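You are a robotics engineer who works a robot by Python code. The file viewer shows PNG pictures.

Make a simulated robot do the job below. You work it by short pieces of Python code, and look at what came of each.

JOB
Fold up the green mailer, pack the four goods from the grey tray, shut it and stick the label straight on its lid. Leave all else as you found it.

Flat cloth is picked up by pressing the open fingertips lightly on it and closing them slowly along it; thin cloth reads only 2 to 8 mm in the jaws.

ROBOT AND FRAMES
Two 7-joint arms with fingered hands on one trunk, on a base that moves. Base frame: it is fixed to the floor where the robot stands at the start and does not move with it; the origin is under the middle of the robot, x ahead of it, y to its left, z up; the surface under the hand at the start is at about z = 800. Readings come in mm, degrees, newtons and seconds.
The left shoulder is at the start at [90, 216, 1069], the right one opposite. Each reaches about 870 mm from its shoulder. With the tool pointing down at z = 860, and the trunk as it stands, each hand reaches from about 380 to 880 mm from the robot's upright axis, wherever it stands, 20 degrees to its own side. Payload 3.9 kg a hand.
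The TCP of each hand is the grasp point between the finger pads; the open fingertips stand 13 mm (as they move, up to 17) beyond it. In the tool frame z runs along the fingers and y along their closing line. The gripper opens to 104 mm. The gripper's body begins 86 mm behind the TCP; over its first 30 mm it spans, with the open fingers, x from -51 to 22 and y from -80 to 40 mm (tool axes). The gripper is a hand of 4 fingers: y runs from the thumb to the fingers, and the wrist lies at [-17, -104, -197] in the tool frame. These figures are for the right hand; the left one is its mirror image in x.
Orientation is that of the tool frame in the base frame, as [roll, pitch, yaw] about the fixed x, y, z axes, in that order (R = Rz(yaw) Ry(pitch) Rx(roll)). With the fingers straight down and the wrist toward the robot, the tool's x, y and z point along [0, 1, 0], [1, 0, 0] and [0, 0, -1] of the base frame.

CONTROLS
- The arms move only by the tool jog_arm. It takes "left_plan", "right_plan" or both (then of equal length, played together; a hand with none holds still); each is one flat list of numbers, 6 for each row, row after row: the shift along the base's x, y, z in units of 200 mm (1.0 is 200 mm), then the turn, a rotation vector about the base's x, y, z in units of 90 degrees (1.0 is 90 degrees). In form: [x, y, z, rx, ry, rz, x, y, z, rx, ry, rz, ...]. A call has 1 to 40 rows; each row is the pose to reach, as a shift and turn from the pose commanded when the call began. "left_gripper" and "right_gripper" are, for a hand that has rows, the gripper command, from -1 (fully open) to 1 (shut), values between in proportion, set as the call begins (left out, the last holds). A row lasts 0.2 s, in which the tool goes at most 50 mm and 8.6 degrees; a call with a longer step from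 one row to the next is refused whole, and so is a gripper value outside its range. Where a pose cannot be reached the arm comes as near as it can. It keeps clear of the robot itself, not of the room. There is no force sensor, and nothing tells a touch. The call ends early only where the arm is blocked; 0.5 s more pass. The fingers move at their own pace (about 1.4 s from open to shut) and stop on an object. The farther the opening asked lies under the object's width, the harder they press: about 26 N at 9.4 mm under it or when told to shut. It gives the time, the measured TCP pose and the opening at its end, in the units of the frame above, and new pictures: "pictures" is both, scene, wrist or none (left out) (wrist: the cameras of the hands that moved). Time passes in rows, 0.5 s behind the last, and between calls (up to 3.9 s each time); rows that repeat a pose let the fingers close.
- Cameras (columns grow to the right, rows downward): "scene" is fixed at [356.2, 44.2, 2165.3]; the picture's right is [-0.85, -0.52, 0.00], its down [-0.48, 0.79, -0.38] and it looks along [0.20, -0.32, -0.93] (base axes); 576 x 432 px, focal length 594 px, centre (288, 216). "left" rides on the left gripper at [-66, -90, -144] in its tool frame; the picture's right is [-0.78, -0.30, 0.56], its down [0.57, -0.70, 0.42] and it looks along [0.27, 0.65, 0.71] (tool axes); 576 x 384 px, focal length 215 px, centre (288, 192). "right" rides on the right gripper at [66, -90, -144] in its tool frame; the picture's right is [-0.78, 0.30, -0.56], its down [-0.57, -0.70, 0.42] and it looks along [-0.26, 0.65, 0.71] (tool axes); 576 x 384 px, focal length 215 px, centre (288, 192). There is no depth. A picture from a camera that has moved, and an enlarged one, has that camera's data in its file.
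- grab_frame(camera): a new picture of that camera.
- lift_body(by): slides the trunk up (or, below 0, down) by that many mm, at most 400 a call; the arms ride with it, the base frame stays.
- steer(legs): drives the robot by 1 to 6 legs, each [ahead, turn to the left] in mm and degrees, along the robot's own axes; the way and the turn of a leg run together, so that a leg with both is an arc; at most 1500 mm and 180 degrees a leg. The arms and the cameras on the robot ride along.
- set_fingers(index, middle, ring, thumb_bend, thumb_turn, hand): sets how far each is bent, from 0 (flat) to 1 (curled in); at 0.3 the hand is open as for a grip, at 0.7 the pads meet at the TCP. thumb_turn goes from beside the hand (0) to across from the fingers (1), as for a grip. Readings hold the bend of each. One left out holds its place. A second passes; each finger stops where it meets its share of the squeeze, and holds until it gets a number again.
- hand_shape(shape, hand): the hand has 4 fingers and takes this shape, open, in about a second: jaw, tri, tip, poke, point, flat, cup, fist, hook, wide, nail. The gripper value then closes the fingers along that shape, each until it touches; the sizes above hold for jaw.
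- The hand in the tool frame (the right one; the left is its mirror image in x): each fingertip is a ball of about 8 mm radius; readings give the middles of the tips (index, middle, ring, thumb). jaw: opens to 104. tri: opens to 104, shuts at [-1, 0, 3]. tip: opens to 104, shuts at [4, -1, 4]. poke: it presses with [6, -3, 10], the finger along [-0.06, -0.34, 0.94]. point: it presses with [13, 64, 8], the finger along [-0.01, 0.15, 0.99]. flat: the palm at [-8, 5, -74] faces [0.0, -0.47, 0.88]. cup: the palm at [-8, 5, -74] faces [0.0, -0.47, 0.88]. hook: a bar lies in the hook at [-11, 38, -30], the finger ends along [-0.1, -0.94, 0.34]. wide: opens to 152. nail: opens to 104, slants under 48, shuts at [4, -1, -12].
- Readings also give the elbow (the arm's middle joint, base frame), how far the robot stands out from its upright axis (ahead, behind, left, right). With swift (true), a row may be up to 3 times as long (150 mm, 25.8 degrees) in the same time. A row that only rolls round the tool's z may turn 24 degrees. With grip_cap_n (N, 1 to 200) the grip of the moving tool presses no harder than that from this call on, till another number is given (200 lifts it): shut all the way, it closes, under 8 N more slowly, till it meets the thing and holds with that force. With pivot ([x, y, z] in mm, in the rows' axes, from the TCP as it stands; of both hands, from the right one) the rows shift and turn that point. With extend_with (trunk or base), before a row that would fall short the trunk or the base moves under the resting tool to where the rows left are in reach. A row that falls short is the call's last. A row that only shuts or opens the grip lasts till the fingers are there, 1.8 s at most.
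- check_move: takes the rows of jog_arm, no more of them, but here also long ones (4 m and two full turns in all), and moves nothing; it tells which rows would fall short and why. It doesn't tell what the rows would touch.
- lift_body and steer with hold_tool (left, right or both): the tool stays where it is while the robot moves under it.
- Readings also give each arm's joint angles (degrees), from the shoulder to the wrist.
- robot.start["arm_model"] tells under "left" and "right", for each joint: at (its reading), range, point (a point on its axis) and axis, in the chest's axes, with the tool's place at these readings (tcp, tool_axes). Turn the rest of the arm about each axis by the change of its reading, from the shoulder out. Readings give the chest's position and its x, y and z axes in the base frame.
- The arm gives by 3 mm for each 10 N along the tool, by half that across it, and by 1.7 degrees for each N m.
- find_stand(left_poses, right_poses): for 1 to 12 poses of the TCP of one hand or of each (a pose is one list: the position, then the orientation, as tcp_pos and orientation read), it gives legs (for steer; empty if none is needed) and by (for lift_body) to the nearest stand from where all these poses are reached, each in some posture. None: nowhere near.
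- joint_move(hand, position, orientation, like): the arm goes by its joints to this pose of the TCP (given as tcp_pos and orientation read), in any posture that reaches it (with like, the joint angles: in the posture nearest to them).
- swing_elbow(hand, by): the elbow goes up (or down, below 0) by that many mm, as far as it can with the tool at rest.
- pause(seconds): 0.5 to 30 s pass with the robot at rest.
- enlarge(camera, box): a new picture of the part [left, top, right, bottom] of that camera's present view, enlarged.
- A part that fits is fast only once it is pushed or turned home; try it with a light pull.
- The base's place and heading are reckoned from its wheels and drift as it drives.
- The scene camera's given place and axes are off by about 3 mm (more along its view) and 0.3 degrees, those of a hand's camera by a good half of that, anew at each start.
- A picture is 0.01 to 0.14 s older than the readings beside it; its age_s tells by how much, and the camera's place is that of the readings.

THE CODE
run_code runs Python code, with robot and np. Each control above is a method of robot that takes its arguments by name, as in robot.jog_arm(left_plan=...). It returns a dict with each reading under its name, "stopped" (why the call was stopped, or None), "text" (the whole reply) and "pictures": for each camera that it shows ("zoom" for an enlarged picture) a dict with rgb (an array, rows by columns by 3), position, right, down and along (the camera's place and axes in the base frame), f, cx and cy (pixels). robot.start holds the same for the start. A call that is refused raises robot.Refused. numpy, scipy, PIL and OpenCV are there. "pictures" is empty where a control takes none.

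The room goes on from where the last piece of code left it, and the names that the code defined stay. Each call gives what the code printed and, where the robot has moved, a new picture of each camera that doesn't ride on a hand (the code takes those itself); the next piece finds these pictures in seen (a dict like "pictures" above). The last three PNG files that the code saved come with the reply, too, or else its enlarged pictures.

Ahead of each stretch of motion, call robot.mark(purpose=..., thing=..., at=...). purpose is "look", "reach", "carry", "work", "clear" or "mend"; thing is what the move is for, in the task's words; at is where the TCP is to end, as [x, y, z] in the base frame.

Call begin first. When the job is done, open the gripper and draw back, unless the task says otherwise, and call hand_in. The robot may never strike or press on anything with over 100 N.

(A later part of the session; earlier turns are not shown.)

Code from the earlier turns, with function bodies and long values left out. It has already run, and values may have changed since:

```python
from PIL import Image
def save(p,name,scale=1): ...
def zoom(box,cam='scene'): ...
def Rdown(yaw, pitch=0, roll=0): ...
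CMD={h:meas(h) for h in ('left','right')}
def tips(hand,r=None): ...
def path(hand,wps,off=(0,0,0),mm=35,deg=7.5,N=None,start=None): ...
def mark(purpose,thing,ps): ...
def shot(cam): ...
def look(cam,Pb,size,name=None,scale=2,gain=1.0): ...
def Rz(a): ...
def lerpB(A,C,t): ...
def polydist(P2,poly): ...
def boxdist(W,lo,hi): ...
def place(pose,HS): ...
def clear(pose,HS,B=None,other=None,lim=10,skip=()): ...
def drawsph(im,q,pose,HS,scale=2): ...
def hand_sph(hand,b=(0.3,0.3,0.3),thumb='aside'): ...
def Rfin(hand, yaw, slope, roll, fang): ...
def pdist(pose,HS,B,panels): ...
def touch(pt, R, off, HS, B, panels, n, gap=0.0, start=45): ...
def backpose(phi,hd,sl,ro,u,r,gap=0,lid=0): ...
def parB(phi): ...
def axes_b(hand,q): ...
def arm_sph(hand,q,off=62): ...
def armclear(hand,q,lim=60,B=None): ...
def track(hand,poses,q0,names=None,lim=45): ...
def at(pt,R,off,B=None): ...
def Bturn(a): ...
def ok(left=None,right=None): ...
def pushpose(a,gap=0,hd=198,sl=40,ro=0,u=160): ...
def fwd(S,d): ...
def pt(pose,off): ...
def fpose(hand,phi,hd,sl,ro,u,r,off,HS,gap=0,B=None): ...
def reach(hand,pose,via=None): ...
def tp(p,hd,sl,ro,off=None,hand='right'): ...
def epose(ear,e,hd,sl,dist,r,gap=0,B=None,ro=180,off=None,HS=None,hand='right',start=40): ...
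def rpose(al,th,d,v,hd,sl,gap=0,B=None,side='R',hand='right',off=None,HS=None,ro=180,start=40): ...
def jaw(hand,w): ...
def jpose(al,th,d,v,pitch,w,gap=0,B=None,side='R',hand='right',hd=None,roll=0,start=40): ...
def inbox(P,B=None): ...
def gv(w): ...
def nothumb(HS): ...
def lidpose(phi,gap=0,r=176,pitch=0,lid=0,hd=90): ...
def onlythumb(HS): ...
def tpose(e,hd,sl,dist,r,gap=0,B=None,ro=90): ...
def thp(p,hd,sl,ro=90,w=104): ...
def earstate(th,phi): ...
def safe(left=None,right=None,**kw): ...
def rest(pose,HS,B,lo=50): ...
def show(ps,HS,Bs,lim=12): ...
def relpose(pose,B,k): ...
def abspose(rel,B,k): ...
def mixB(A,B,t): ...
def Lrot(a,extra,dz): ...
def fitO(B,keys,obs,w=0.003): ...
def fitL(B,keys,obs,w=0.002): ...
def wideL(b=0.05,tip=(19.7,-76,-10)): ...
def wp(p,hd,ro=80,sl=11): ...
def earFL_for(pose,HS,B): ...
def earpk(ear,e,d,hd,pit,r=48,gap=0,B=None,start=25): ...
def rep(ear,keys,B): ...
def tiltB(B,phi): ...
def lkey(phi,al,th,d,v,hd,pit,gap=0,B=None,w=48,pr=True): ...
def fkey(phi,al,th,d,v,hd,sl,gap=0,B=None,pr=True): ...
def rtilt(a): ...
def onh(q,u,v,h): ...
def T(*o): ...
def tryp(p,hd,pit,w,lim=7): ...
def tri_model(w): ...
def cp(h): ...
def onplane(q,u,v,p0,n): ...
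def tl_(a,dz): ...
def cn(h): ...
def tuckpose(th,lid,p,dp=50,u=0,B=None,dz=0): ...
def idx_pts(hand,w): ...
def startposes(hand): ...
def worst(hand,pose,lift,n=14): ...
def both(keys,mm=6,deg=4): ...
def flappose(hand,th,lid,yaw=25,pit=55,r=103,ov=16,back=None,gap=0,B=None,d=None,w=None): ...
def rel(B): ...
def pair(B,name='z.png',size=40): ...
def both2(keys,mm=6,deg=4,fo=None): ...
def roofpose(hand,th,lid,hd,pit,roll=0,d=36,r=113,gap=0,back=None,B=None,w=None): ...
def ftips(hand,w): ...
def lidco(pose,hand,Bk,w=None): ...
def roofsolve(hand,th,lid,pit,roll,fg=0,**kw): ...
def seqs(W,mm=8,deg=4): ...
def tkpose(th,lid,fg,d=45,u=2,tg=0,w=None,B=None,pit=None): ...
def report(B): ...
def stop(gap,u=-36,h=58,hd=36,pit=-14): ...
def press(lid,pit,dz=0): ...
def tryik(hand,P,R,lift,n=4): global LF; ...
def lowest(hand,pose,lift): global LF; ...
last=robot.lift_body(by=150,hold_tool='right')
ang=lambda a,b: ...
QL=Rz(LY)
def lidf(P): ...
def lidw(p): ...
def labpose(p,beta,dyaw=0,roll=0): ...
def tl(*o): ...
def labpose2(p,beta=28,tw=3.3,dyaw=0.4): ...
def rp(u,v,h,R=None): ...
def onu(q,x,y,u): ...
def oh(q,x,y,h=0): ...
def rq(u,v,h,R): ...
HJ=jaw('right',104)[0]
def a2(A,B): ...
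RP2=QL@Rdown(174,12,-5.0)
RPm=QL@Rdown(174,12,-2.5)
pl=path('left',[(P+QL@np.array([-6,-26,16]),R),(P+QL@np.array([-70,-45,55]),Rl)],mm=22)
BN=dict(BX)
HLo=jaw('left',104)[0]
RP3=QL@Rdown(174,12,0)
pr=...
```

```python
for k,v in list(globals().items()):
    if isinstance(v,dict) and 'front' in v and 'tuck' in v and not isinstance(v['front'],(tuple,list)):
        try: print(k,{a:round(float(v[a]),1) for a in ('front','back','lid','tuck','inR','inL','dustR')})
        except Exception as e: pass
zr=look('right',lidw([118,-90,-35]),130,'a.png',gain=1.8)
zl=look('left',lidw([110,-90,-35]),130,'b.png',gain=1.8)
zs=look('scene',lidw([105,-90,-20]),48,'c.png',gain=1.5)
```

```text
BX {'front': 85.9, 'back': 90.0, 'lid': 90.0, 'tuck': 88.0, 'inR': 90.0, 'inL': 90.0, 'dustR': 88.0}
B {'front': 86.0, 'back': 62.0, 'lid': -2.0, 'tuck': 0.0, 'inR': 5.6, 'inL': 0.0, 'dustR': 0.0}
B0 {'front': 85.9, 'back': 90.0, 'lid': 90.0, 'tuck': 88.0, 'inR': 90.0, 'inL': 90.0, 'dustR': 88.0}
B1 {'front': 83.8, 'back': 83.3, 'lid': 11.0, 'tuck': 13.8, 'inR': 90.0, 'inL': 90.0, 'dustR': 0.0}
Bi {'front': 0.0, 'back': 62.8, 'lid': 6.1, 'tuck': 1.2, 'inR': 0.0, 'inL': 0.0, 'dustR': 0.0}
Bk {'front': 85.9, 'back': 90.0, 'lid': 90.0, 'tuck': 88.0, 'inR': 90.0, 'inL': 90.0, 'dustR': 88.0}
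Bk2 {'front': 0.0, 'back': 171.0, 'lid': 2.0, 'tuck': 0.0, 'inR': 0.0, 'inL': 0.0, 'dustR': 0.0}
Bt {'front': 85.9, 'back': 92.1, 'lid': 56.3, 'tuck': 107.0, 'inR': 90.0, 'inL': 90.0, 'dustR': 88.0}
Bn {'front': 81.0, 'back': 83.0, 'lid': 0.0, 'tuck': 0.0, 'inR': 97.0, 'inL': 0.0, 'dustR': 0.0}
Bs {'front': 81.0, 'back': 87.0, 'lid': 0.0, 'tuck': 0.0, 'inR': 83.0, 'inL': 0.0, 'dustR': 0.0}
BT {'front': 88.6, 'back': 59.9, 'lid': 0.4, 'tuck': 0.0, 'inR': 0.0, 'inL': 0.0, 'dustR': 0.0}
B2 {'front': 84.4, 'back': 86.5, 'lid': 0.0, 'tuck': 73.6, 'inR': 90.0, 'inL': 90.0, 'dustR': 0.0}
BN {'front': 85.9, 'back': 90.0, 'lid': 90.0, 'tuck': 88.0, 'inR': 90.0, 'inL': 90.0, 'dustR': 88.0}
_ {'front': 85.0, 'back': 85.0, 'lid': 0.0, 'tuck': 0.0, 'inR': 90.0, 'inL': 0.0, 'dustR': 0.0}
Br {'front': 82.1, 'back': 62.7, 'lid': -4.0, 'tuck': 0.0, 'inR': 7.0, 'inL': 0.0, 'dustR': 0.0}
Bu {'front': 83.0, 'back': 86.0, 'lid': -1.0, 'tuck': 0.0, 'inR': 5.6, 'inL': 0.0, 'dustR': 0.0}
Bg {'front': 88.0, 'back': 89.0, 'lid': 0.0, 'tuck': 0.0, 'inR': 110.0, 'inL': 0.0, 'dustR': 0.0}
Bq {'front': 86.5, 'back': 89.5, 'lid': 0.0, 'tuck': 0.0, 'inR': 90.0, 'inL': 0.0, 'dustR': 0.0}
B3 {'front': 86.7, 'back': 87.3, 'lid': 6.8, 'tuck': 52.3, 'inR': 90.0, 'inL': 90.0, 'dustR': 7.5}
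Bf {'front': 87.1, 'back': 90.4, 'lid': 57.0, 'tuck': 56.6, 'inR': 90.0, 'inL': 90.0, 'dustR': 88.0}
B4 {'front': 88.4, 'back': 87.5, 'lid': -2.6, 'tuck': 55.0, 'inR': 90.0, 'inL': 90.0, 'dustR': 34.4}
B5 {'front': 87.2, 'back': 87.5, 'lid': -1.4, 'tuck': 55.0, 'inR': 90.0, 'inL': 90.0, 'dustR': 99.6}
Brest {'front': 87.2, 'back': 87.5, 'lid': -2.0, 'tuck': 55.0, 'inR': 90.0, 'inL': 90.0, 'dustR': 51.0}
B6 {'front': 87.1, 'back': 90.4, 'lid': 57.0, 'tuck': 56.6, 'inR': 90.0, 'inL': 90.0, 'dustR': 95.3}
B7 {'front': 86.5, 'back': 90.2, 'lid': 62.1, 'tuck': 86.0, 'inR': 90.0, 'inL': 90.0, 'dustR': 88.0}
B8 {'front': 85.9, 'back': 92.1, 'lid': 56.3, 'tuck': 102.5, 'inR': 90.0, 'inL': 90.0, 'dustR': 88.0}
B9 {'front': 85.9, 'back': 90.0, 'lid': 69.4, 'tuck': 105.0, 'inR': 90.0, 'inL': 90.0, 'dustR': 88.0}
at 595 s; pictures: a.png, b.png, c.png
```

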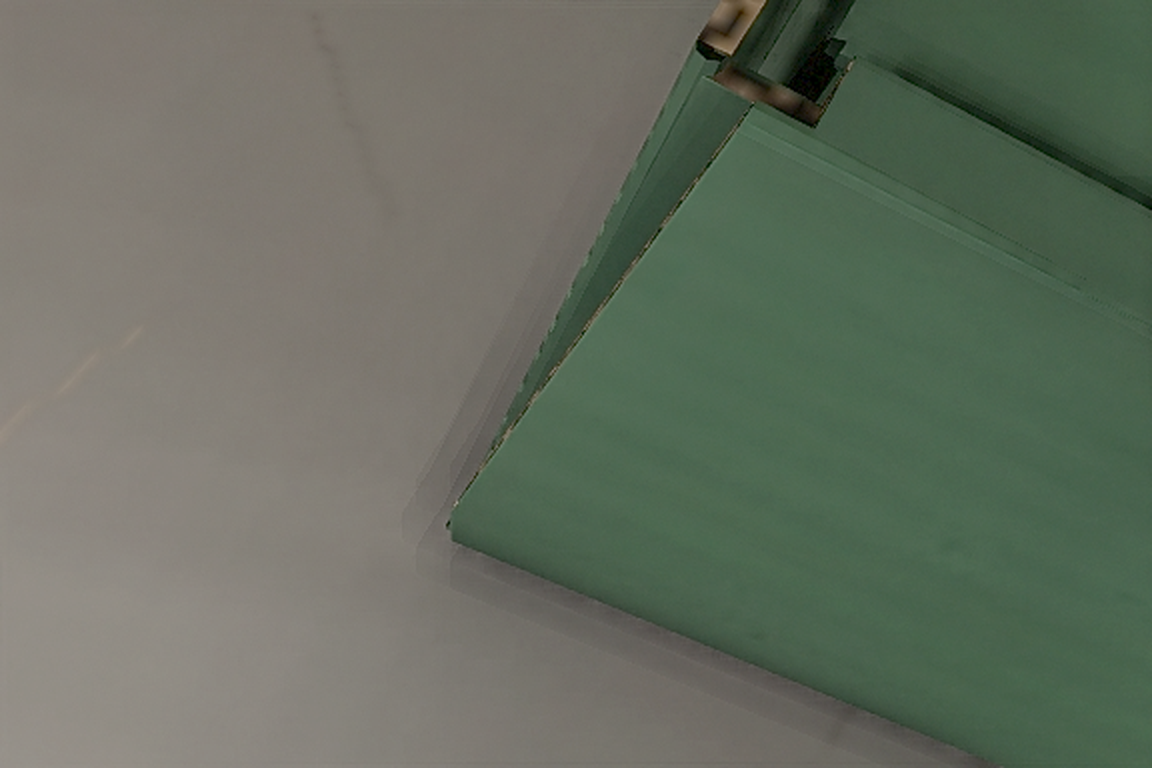

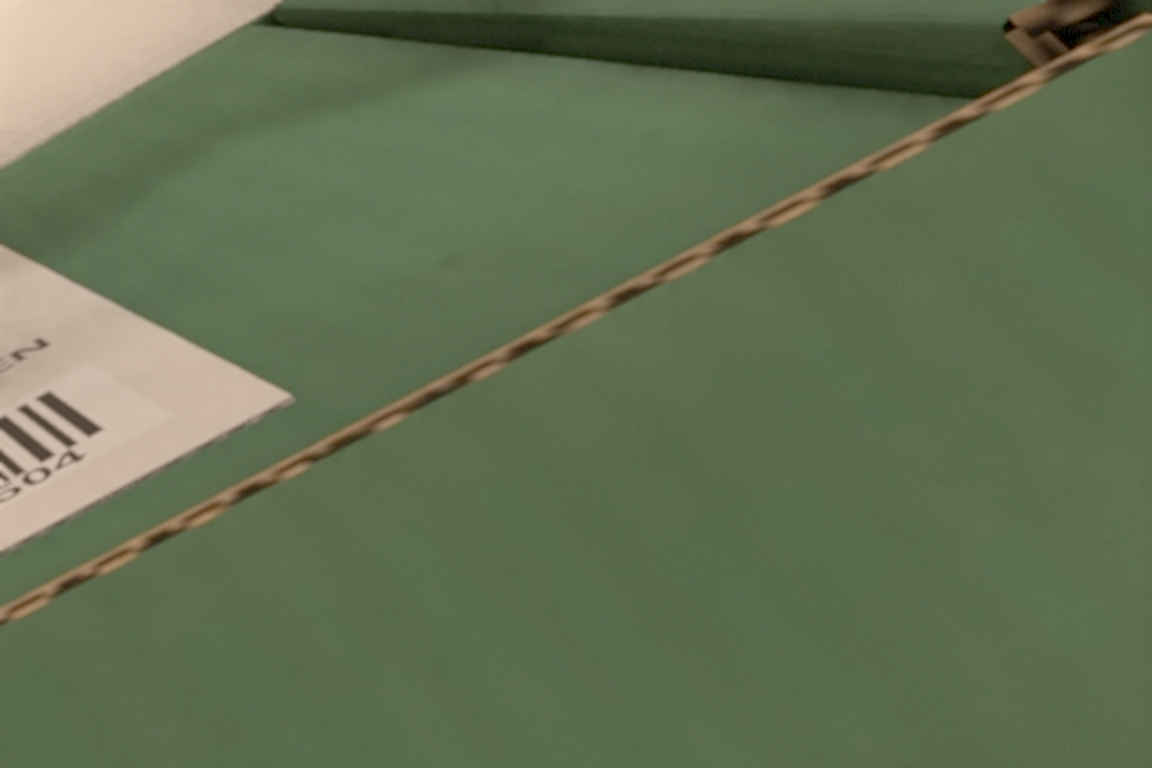

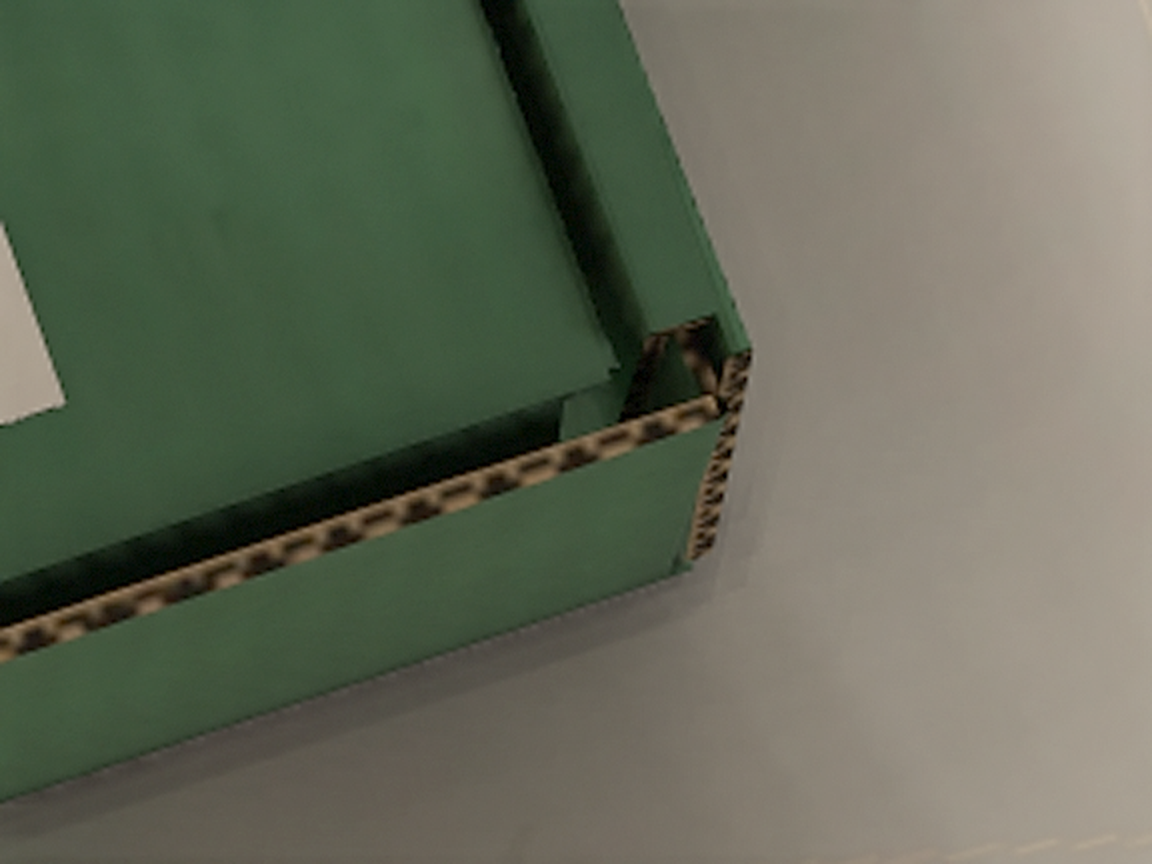

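```python
pr=[rq(23,-3,-4,RP3),rq(23,-3,5,RP3)]+path('right',[rq(30,-3,30,RP3),rq(90,-10,95,RP3),rq(190,-25,150,RP3)],mm=32,start=rq(23,-3,5,RP3))
P,R=CMD['left']
pl=path('left',[(P+np.array([-90,-5,70]),Rz(-10)@R)],mm=16)
t=ok(pl,pr); print(t,len(pl),len(pr))
track('left',pl[-1:],last['left_joint angles']); track('right',pr[-1:],last['right_joint angles'])
print(clear(pl[-1],HLo,BN,lim=60),clear(pr[-1],HJ,BN,lim=60))
if 'every row' in t:
    mark('clear','mailer',pr)
    safe(left=pl,right=pr)
    z4=look('scene',lidw([0,-20,0]),140,'a.png',gain=1.2)
    z5=look('right',lidw([10,-15,-10]),200,'b.png',gain=1.8)
    z6=look('left',lidw([0,-30,-20]),260,'c.png',gain=1.8)
```

```text
every row is in reach 8 10
0 0.0 [-26.  86. -53. 138.  75.  73. -46.] elb [-221. -516.  500.] wr [ -47. -382.  224.] {}
0 0.0 [ 46.  92. -67. 134. 118. -28. -52.] elb [ 756. -235.  564.] wr [518. -34. 399.] {}
{} {}
["left joints allow a turn about the tool's z of: [160.0, -50.0]", "right joints allow a turn about the tool's z of: [20.0, -280.0]"]
left tcp [  -7.3 -161.8  237.9] err [2.  0.6 3. ] rot 0.2 w 101.3 q [-49.  66. -27. 136.  60.  54. -39.] elb [-164. -614.  466.]
   tips [[9.8, -135.0, 289.5], [-13.9, -132.6, 289.7], [-41.2, -210.9, 255.6], [-11.6, -185.8, 182.3]] tool [[-12.6, 59.2, 3.3], [11.2, 58.6, 3.9], [30.0, -7.2, -54.1], [-0.2, -60.7, 1.7]] bend [0.31, 0.3, 0.95, 0.3, 0.98]
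right tcp [375.6 -47.4 229.1] err [ 0.6 -1.6  1. ] rot 0.8 w 103.9 q [ 104.   84. -148.  126.   15.   20.   44.] elb [ 710. -190.  650.]
   tips [[316.6, -57.8, 238.0], [316.9, -34.4, 236.3], [318.6, -10.7, 240.5], [434.7, -48.8, 216.6]] tool [[12.2, 59.2, 2.8], [-11.2, 59.3, 4.5], [-34.9, 59.2, 0.2], [-0.4, -60.5, 0.7]] bend [0.3, 0.3, 0.3, 0.29, 0.98]
at 599 s; pictures: scene, a.png, b.png, c.png
```

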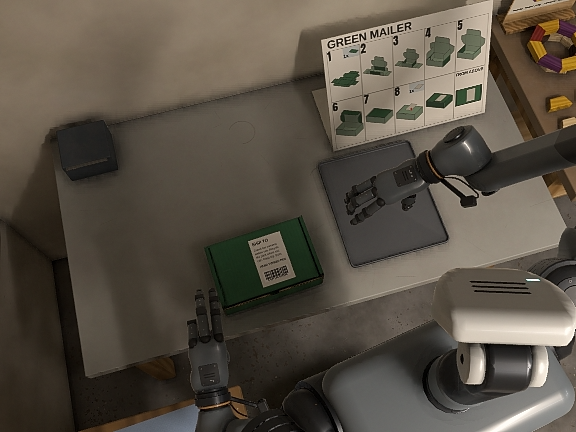

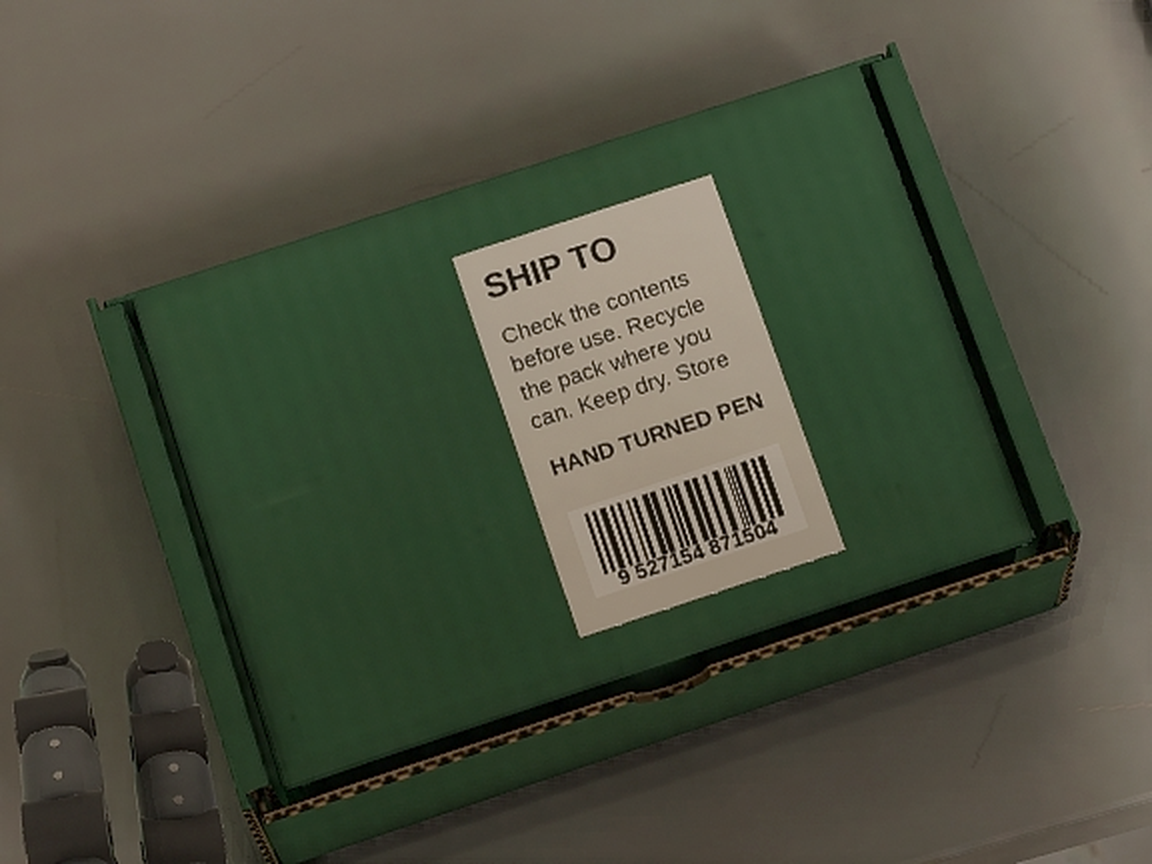

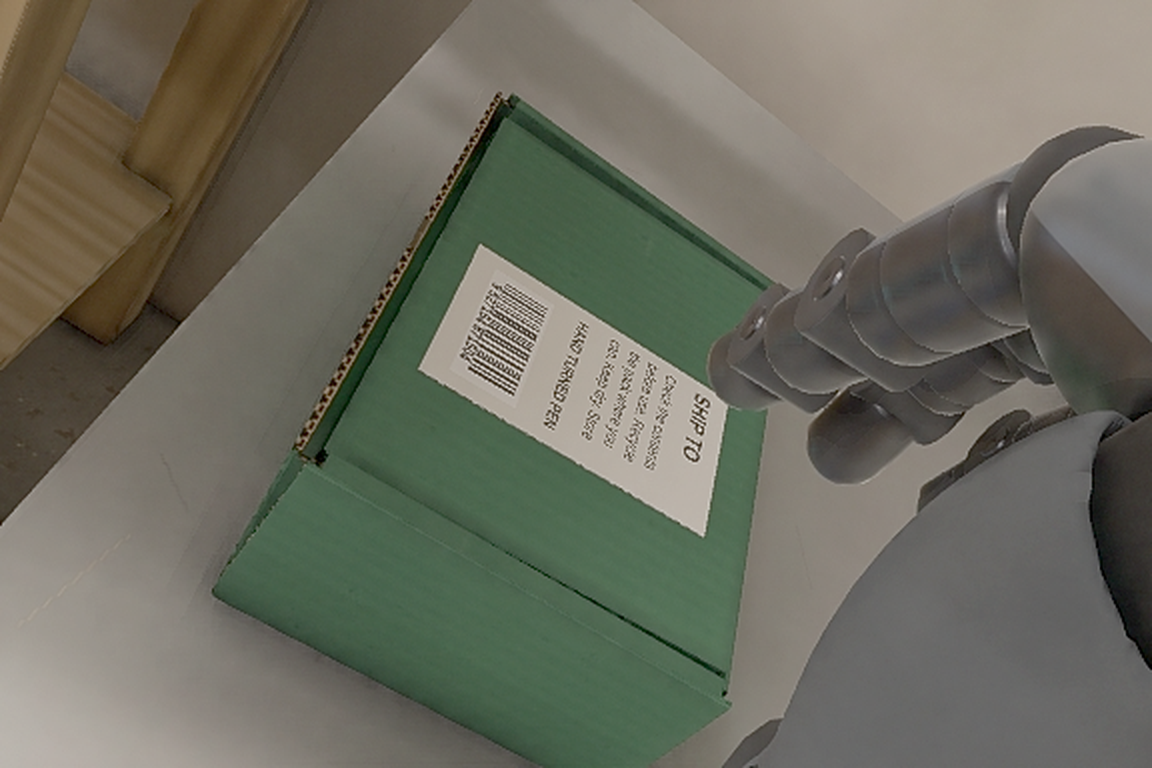

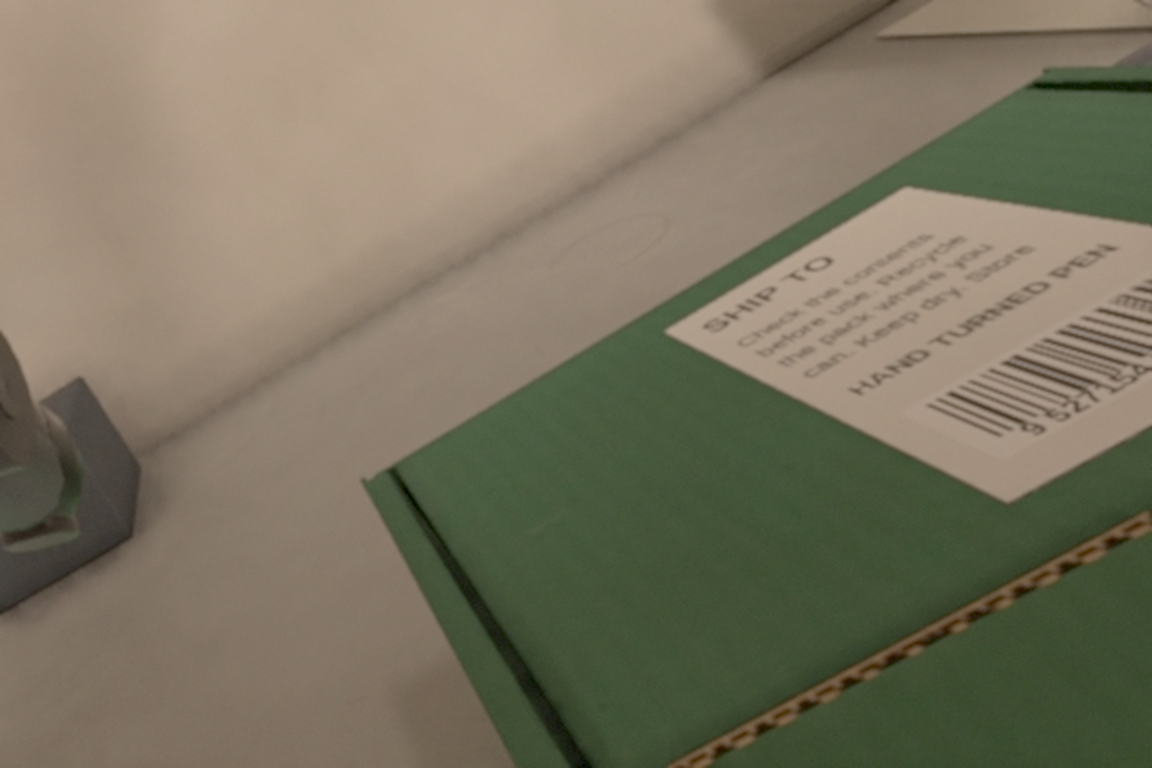

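```python
a,b,c,d=oh(z4,452,258),oh(z4,712,175),oh(z4,846,549,-3),oh(z4,581,637,-3)
print('label',a,b,c,d,'far',a2(a,b),'front',a2(d,c),'left',a2(d,a)-90,'right',a2(c,b)-90)
A,B_,C,D=oh(z4,133,298),oh(z4,868,62),oh(z4,1034,542,-4),oh(z4,287,788,-4)
print('lid',A,B_,C,D,'hinge',a2(A,B_),'front',a2(D,C),'left',a2(D,A)-90,'right',a2(C,B_)-90)
s0=robot.start['pictures']['scene']; s1=shot('scene')
Image.fromarray(np.concatenate([s0['rgb'],s1['rgb']],0)).resize((1008,1512),Image.LANCZOS).save('a.png')
z=look('scene',[455,55,0],170,'b.png',gain=1.3)
z=zoom([0,300,176,432]); save(z,'c.png',2)
```

```text
label [-18.2  41.1   0. ] [58.5 40.1  0. ] [ 57.3 -74.5  -3. ] [-19.1 -73.7  -3. ] far -0.75 front -0.6 left -0.45000000000000284 right -0.5999999999999943
lid [-105.7   59.6    0. ] [111.7  57.6   0. ] [106.7 -89.6  -4. ] [-106.9  -86.5   -4. ] hinge -0.53 front -0.83 left -0.46999999999999886 right -1.9500000000000028
at 599 s; pictures: a.png, b.png, c.png
```

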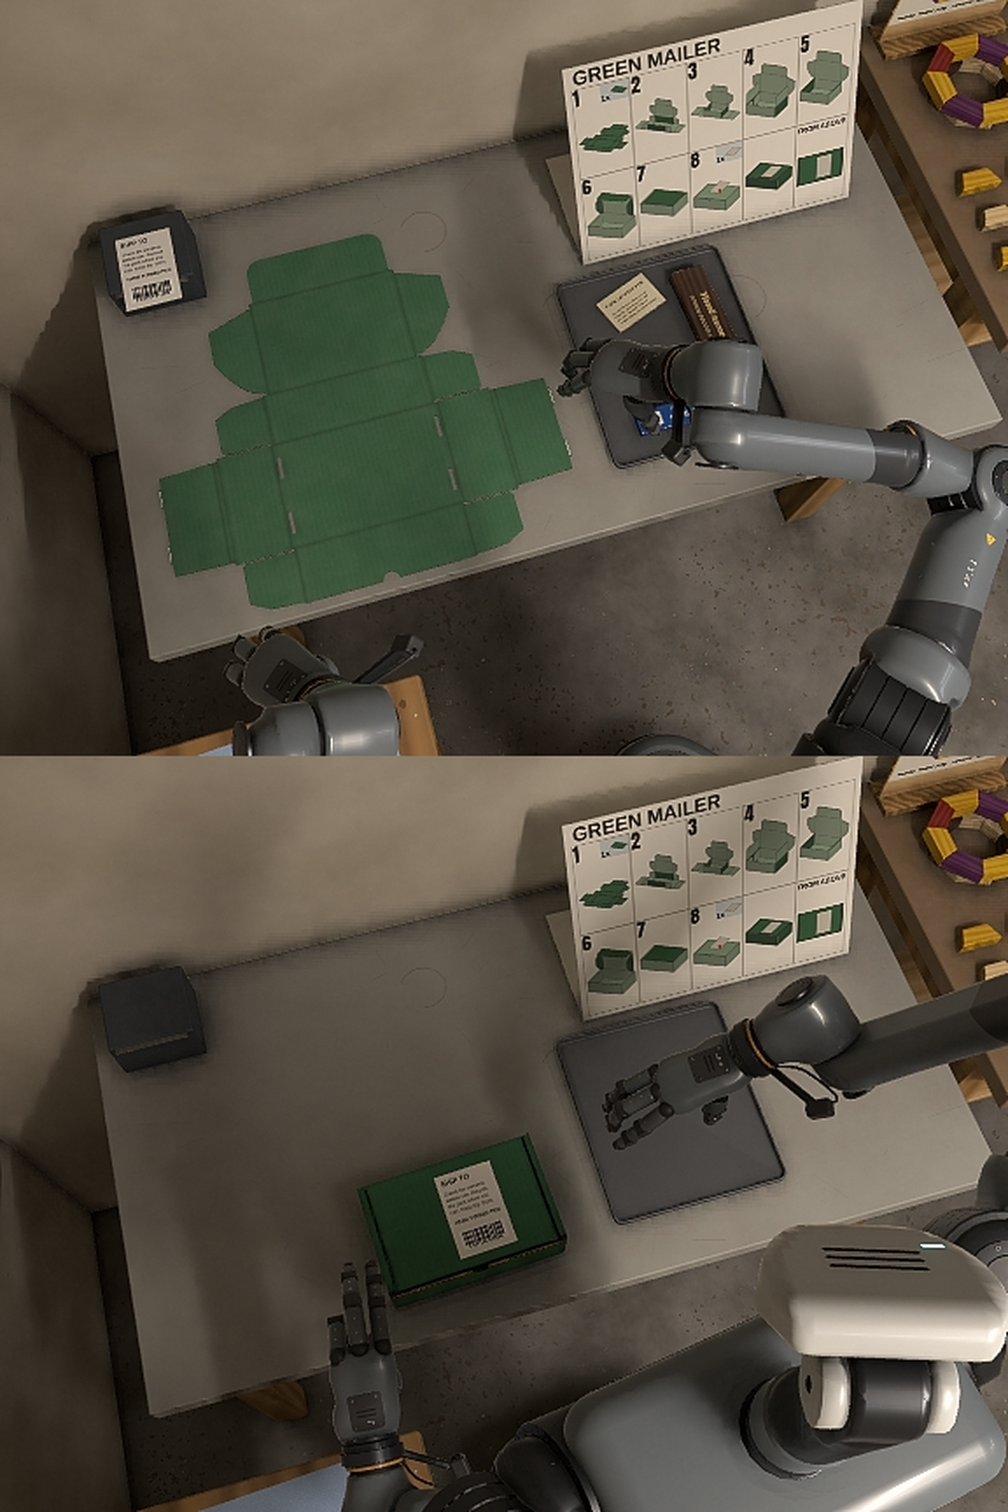

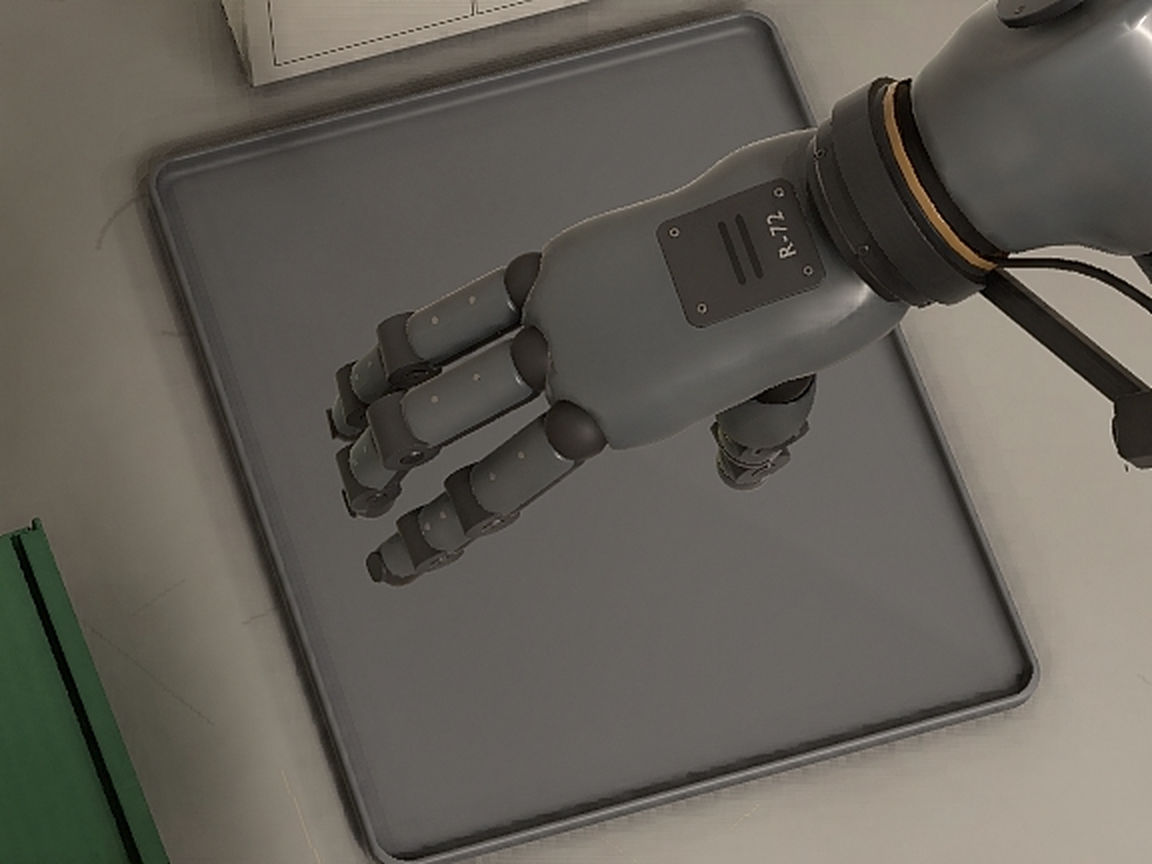

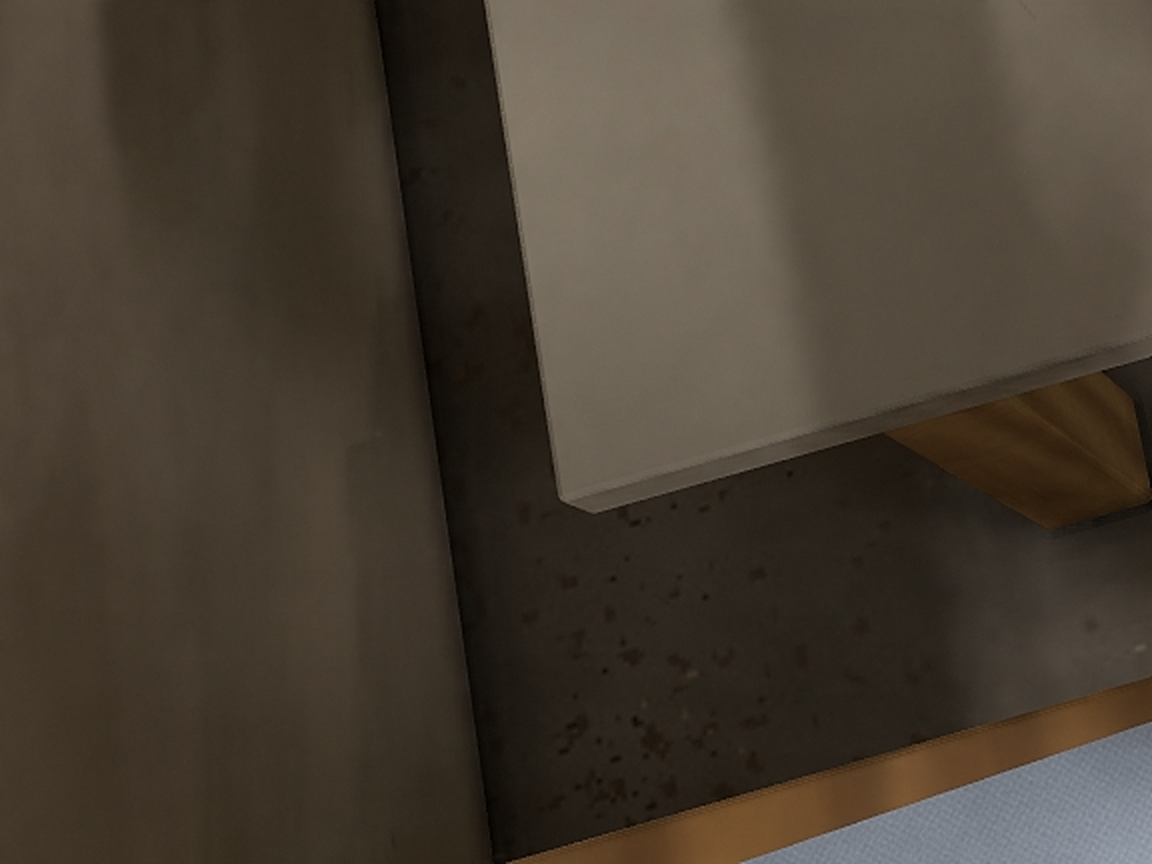

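Request:
hand_in()

```text
Handed in.
```

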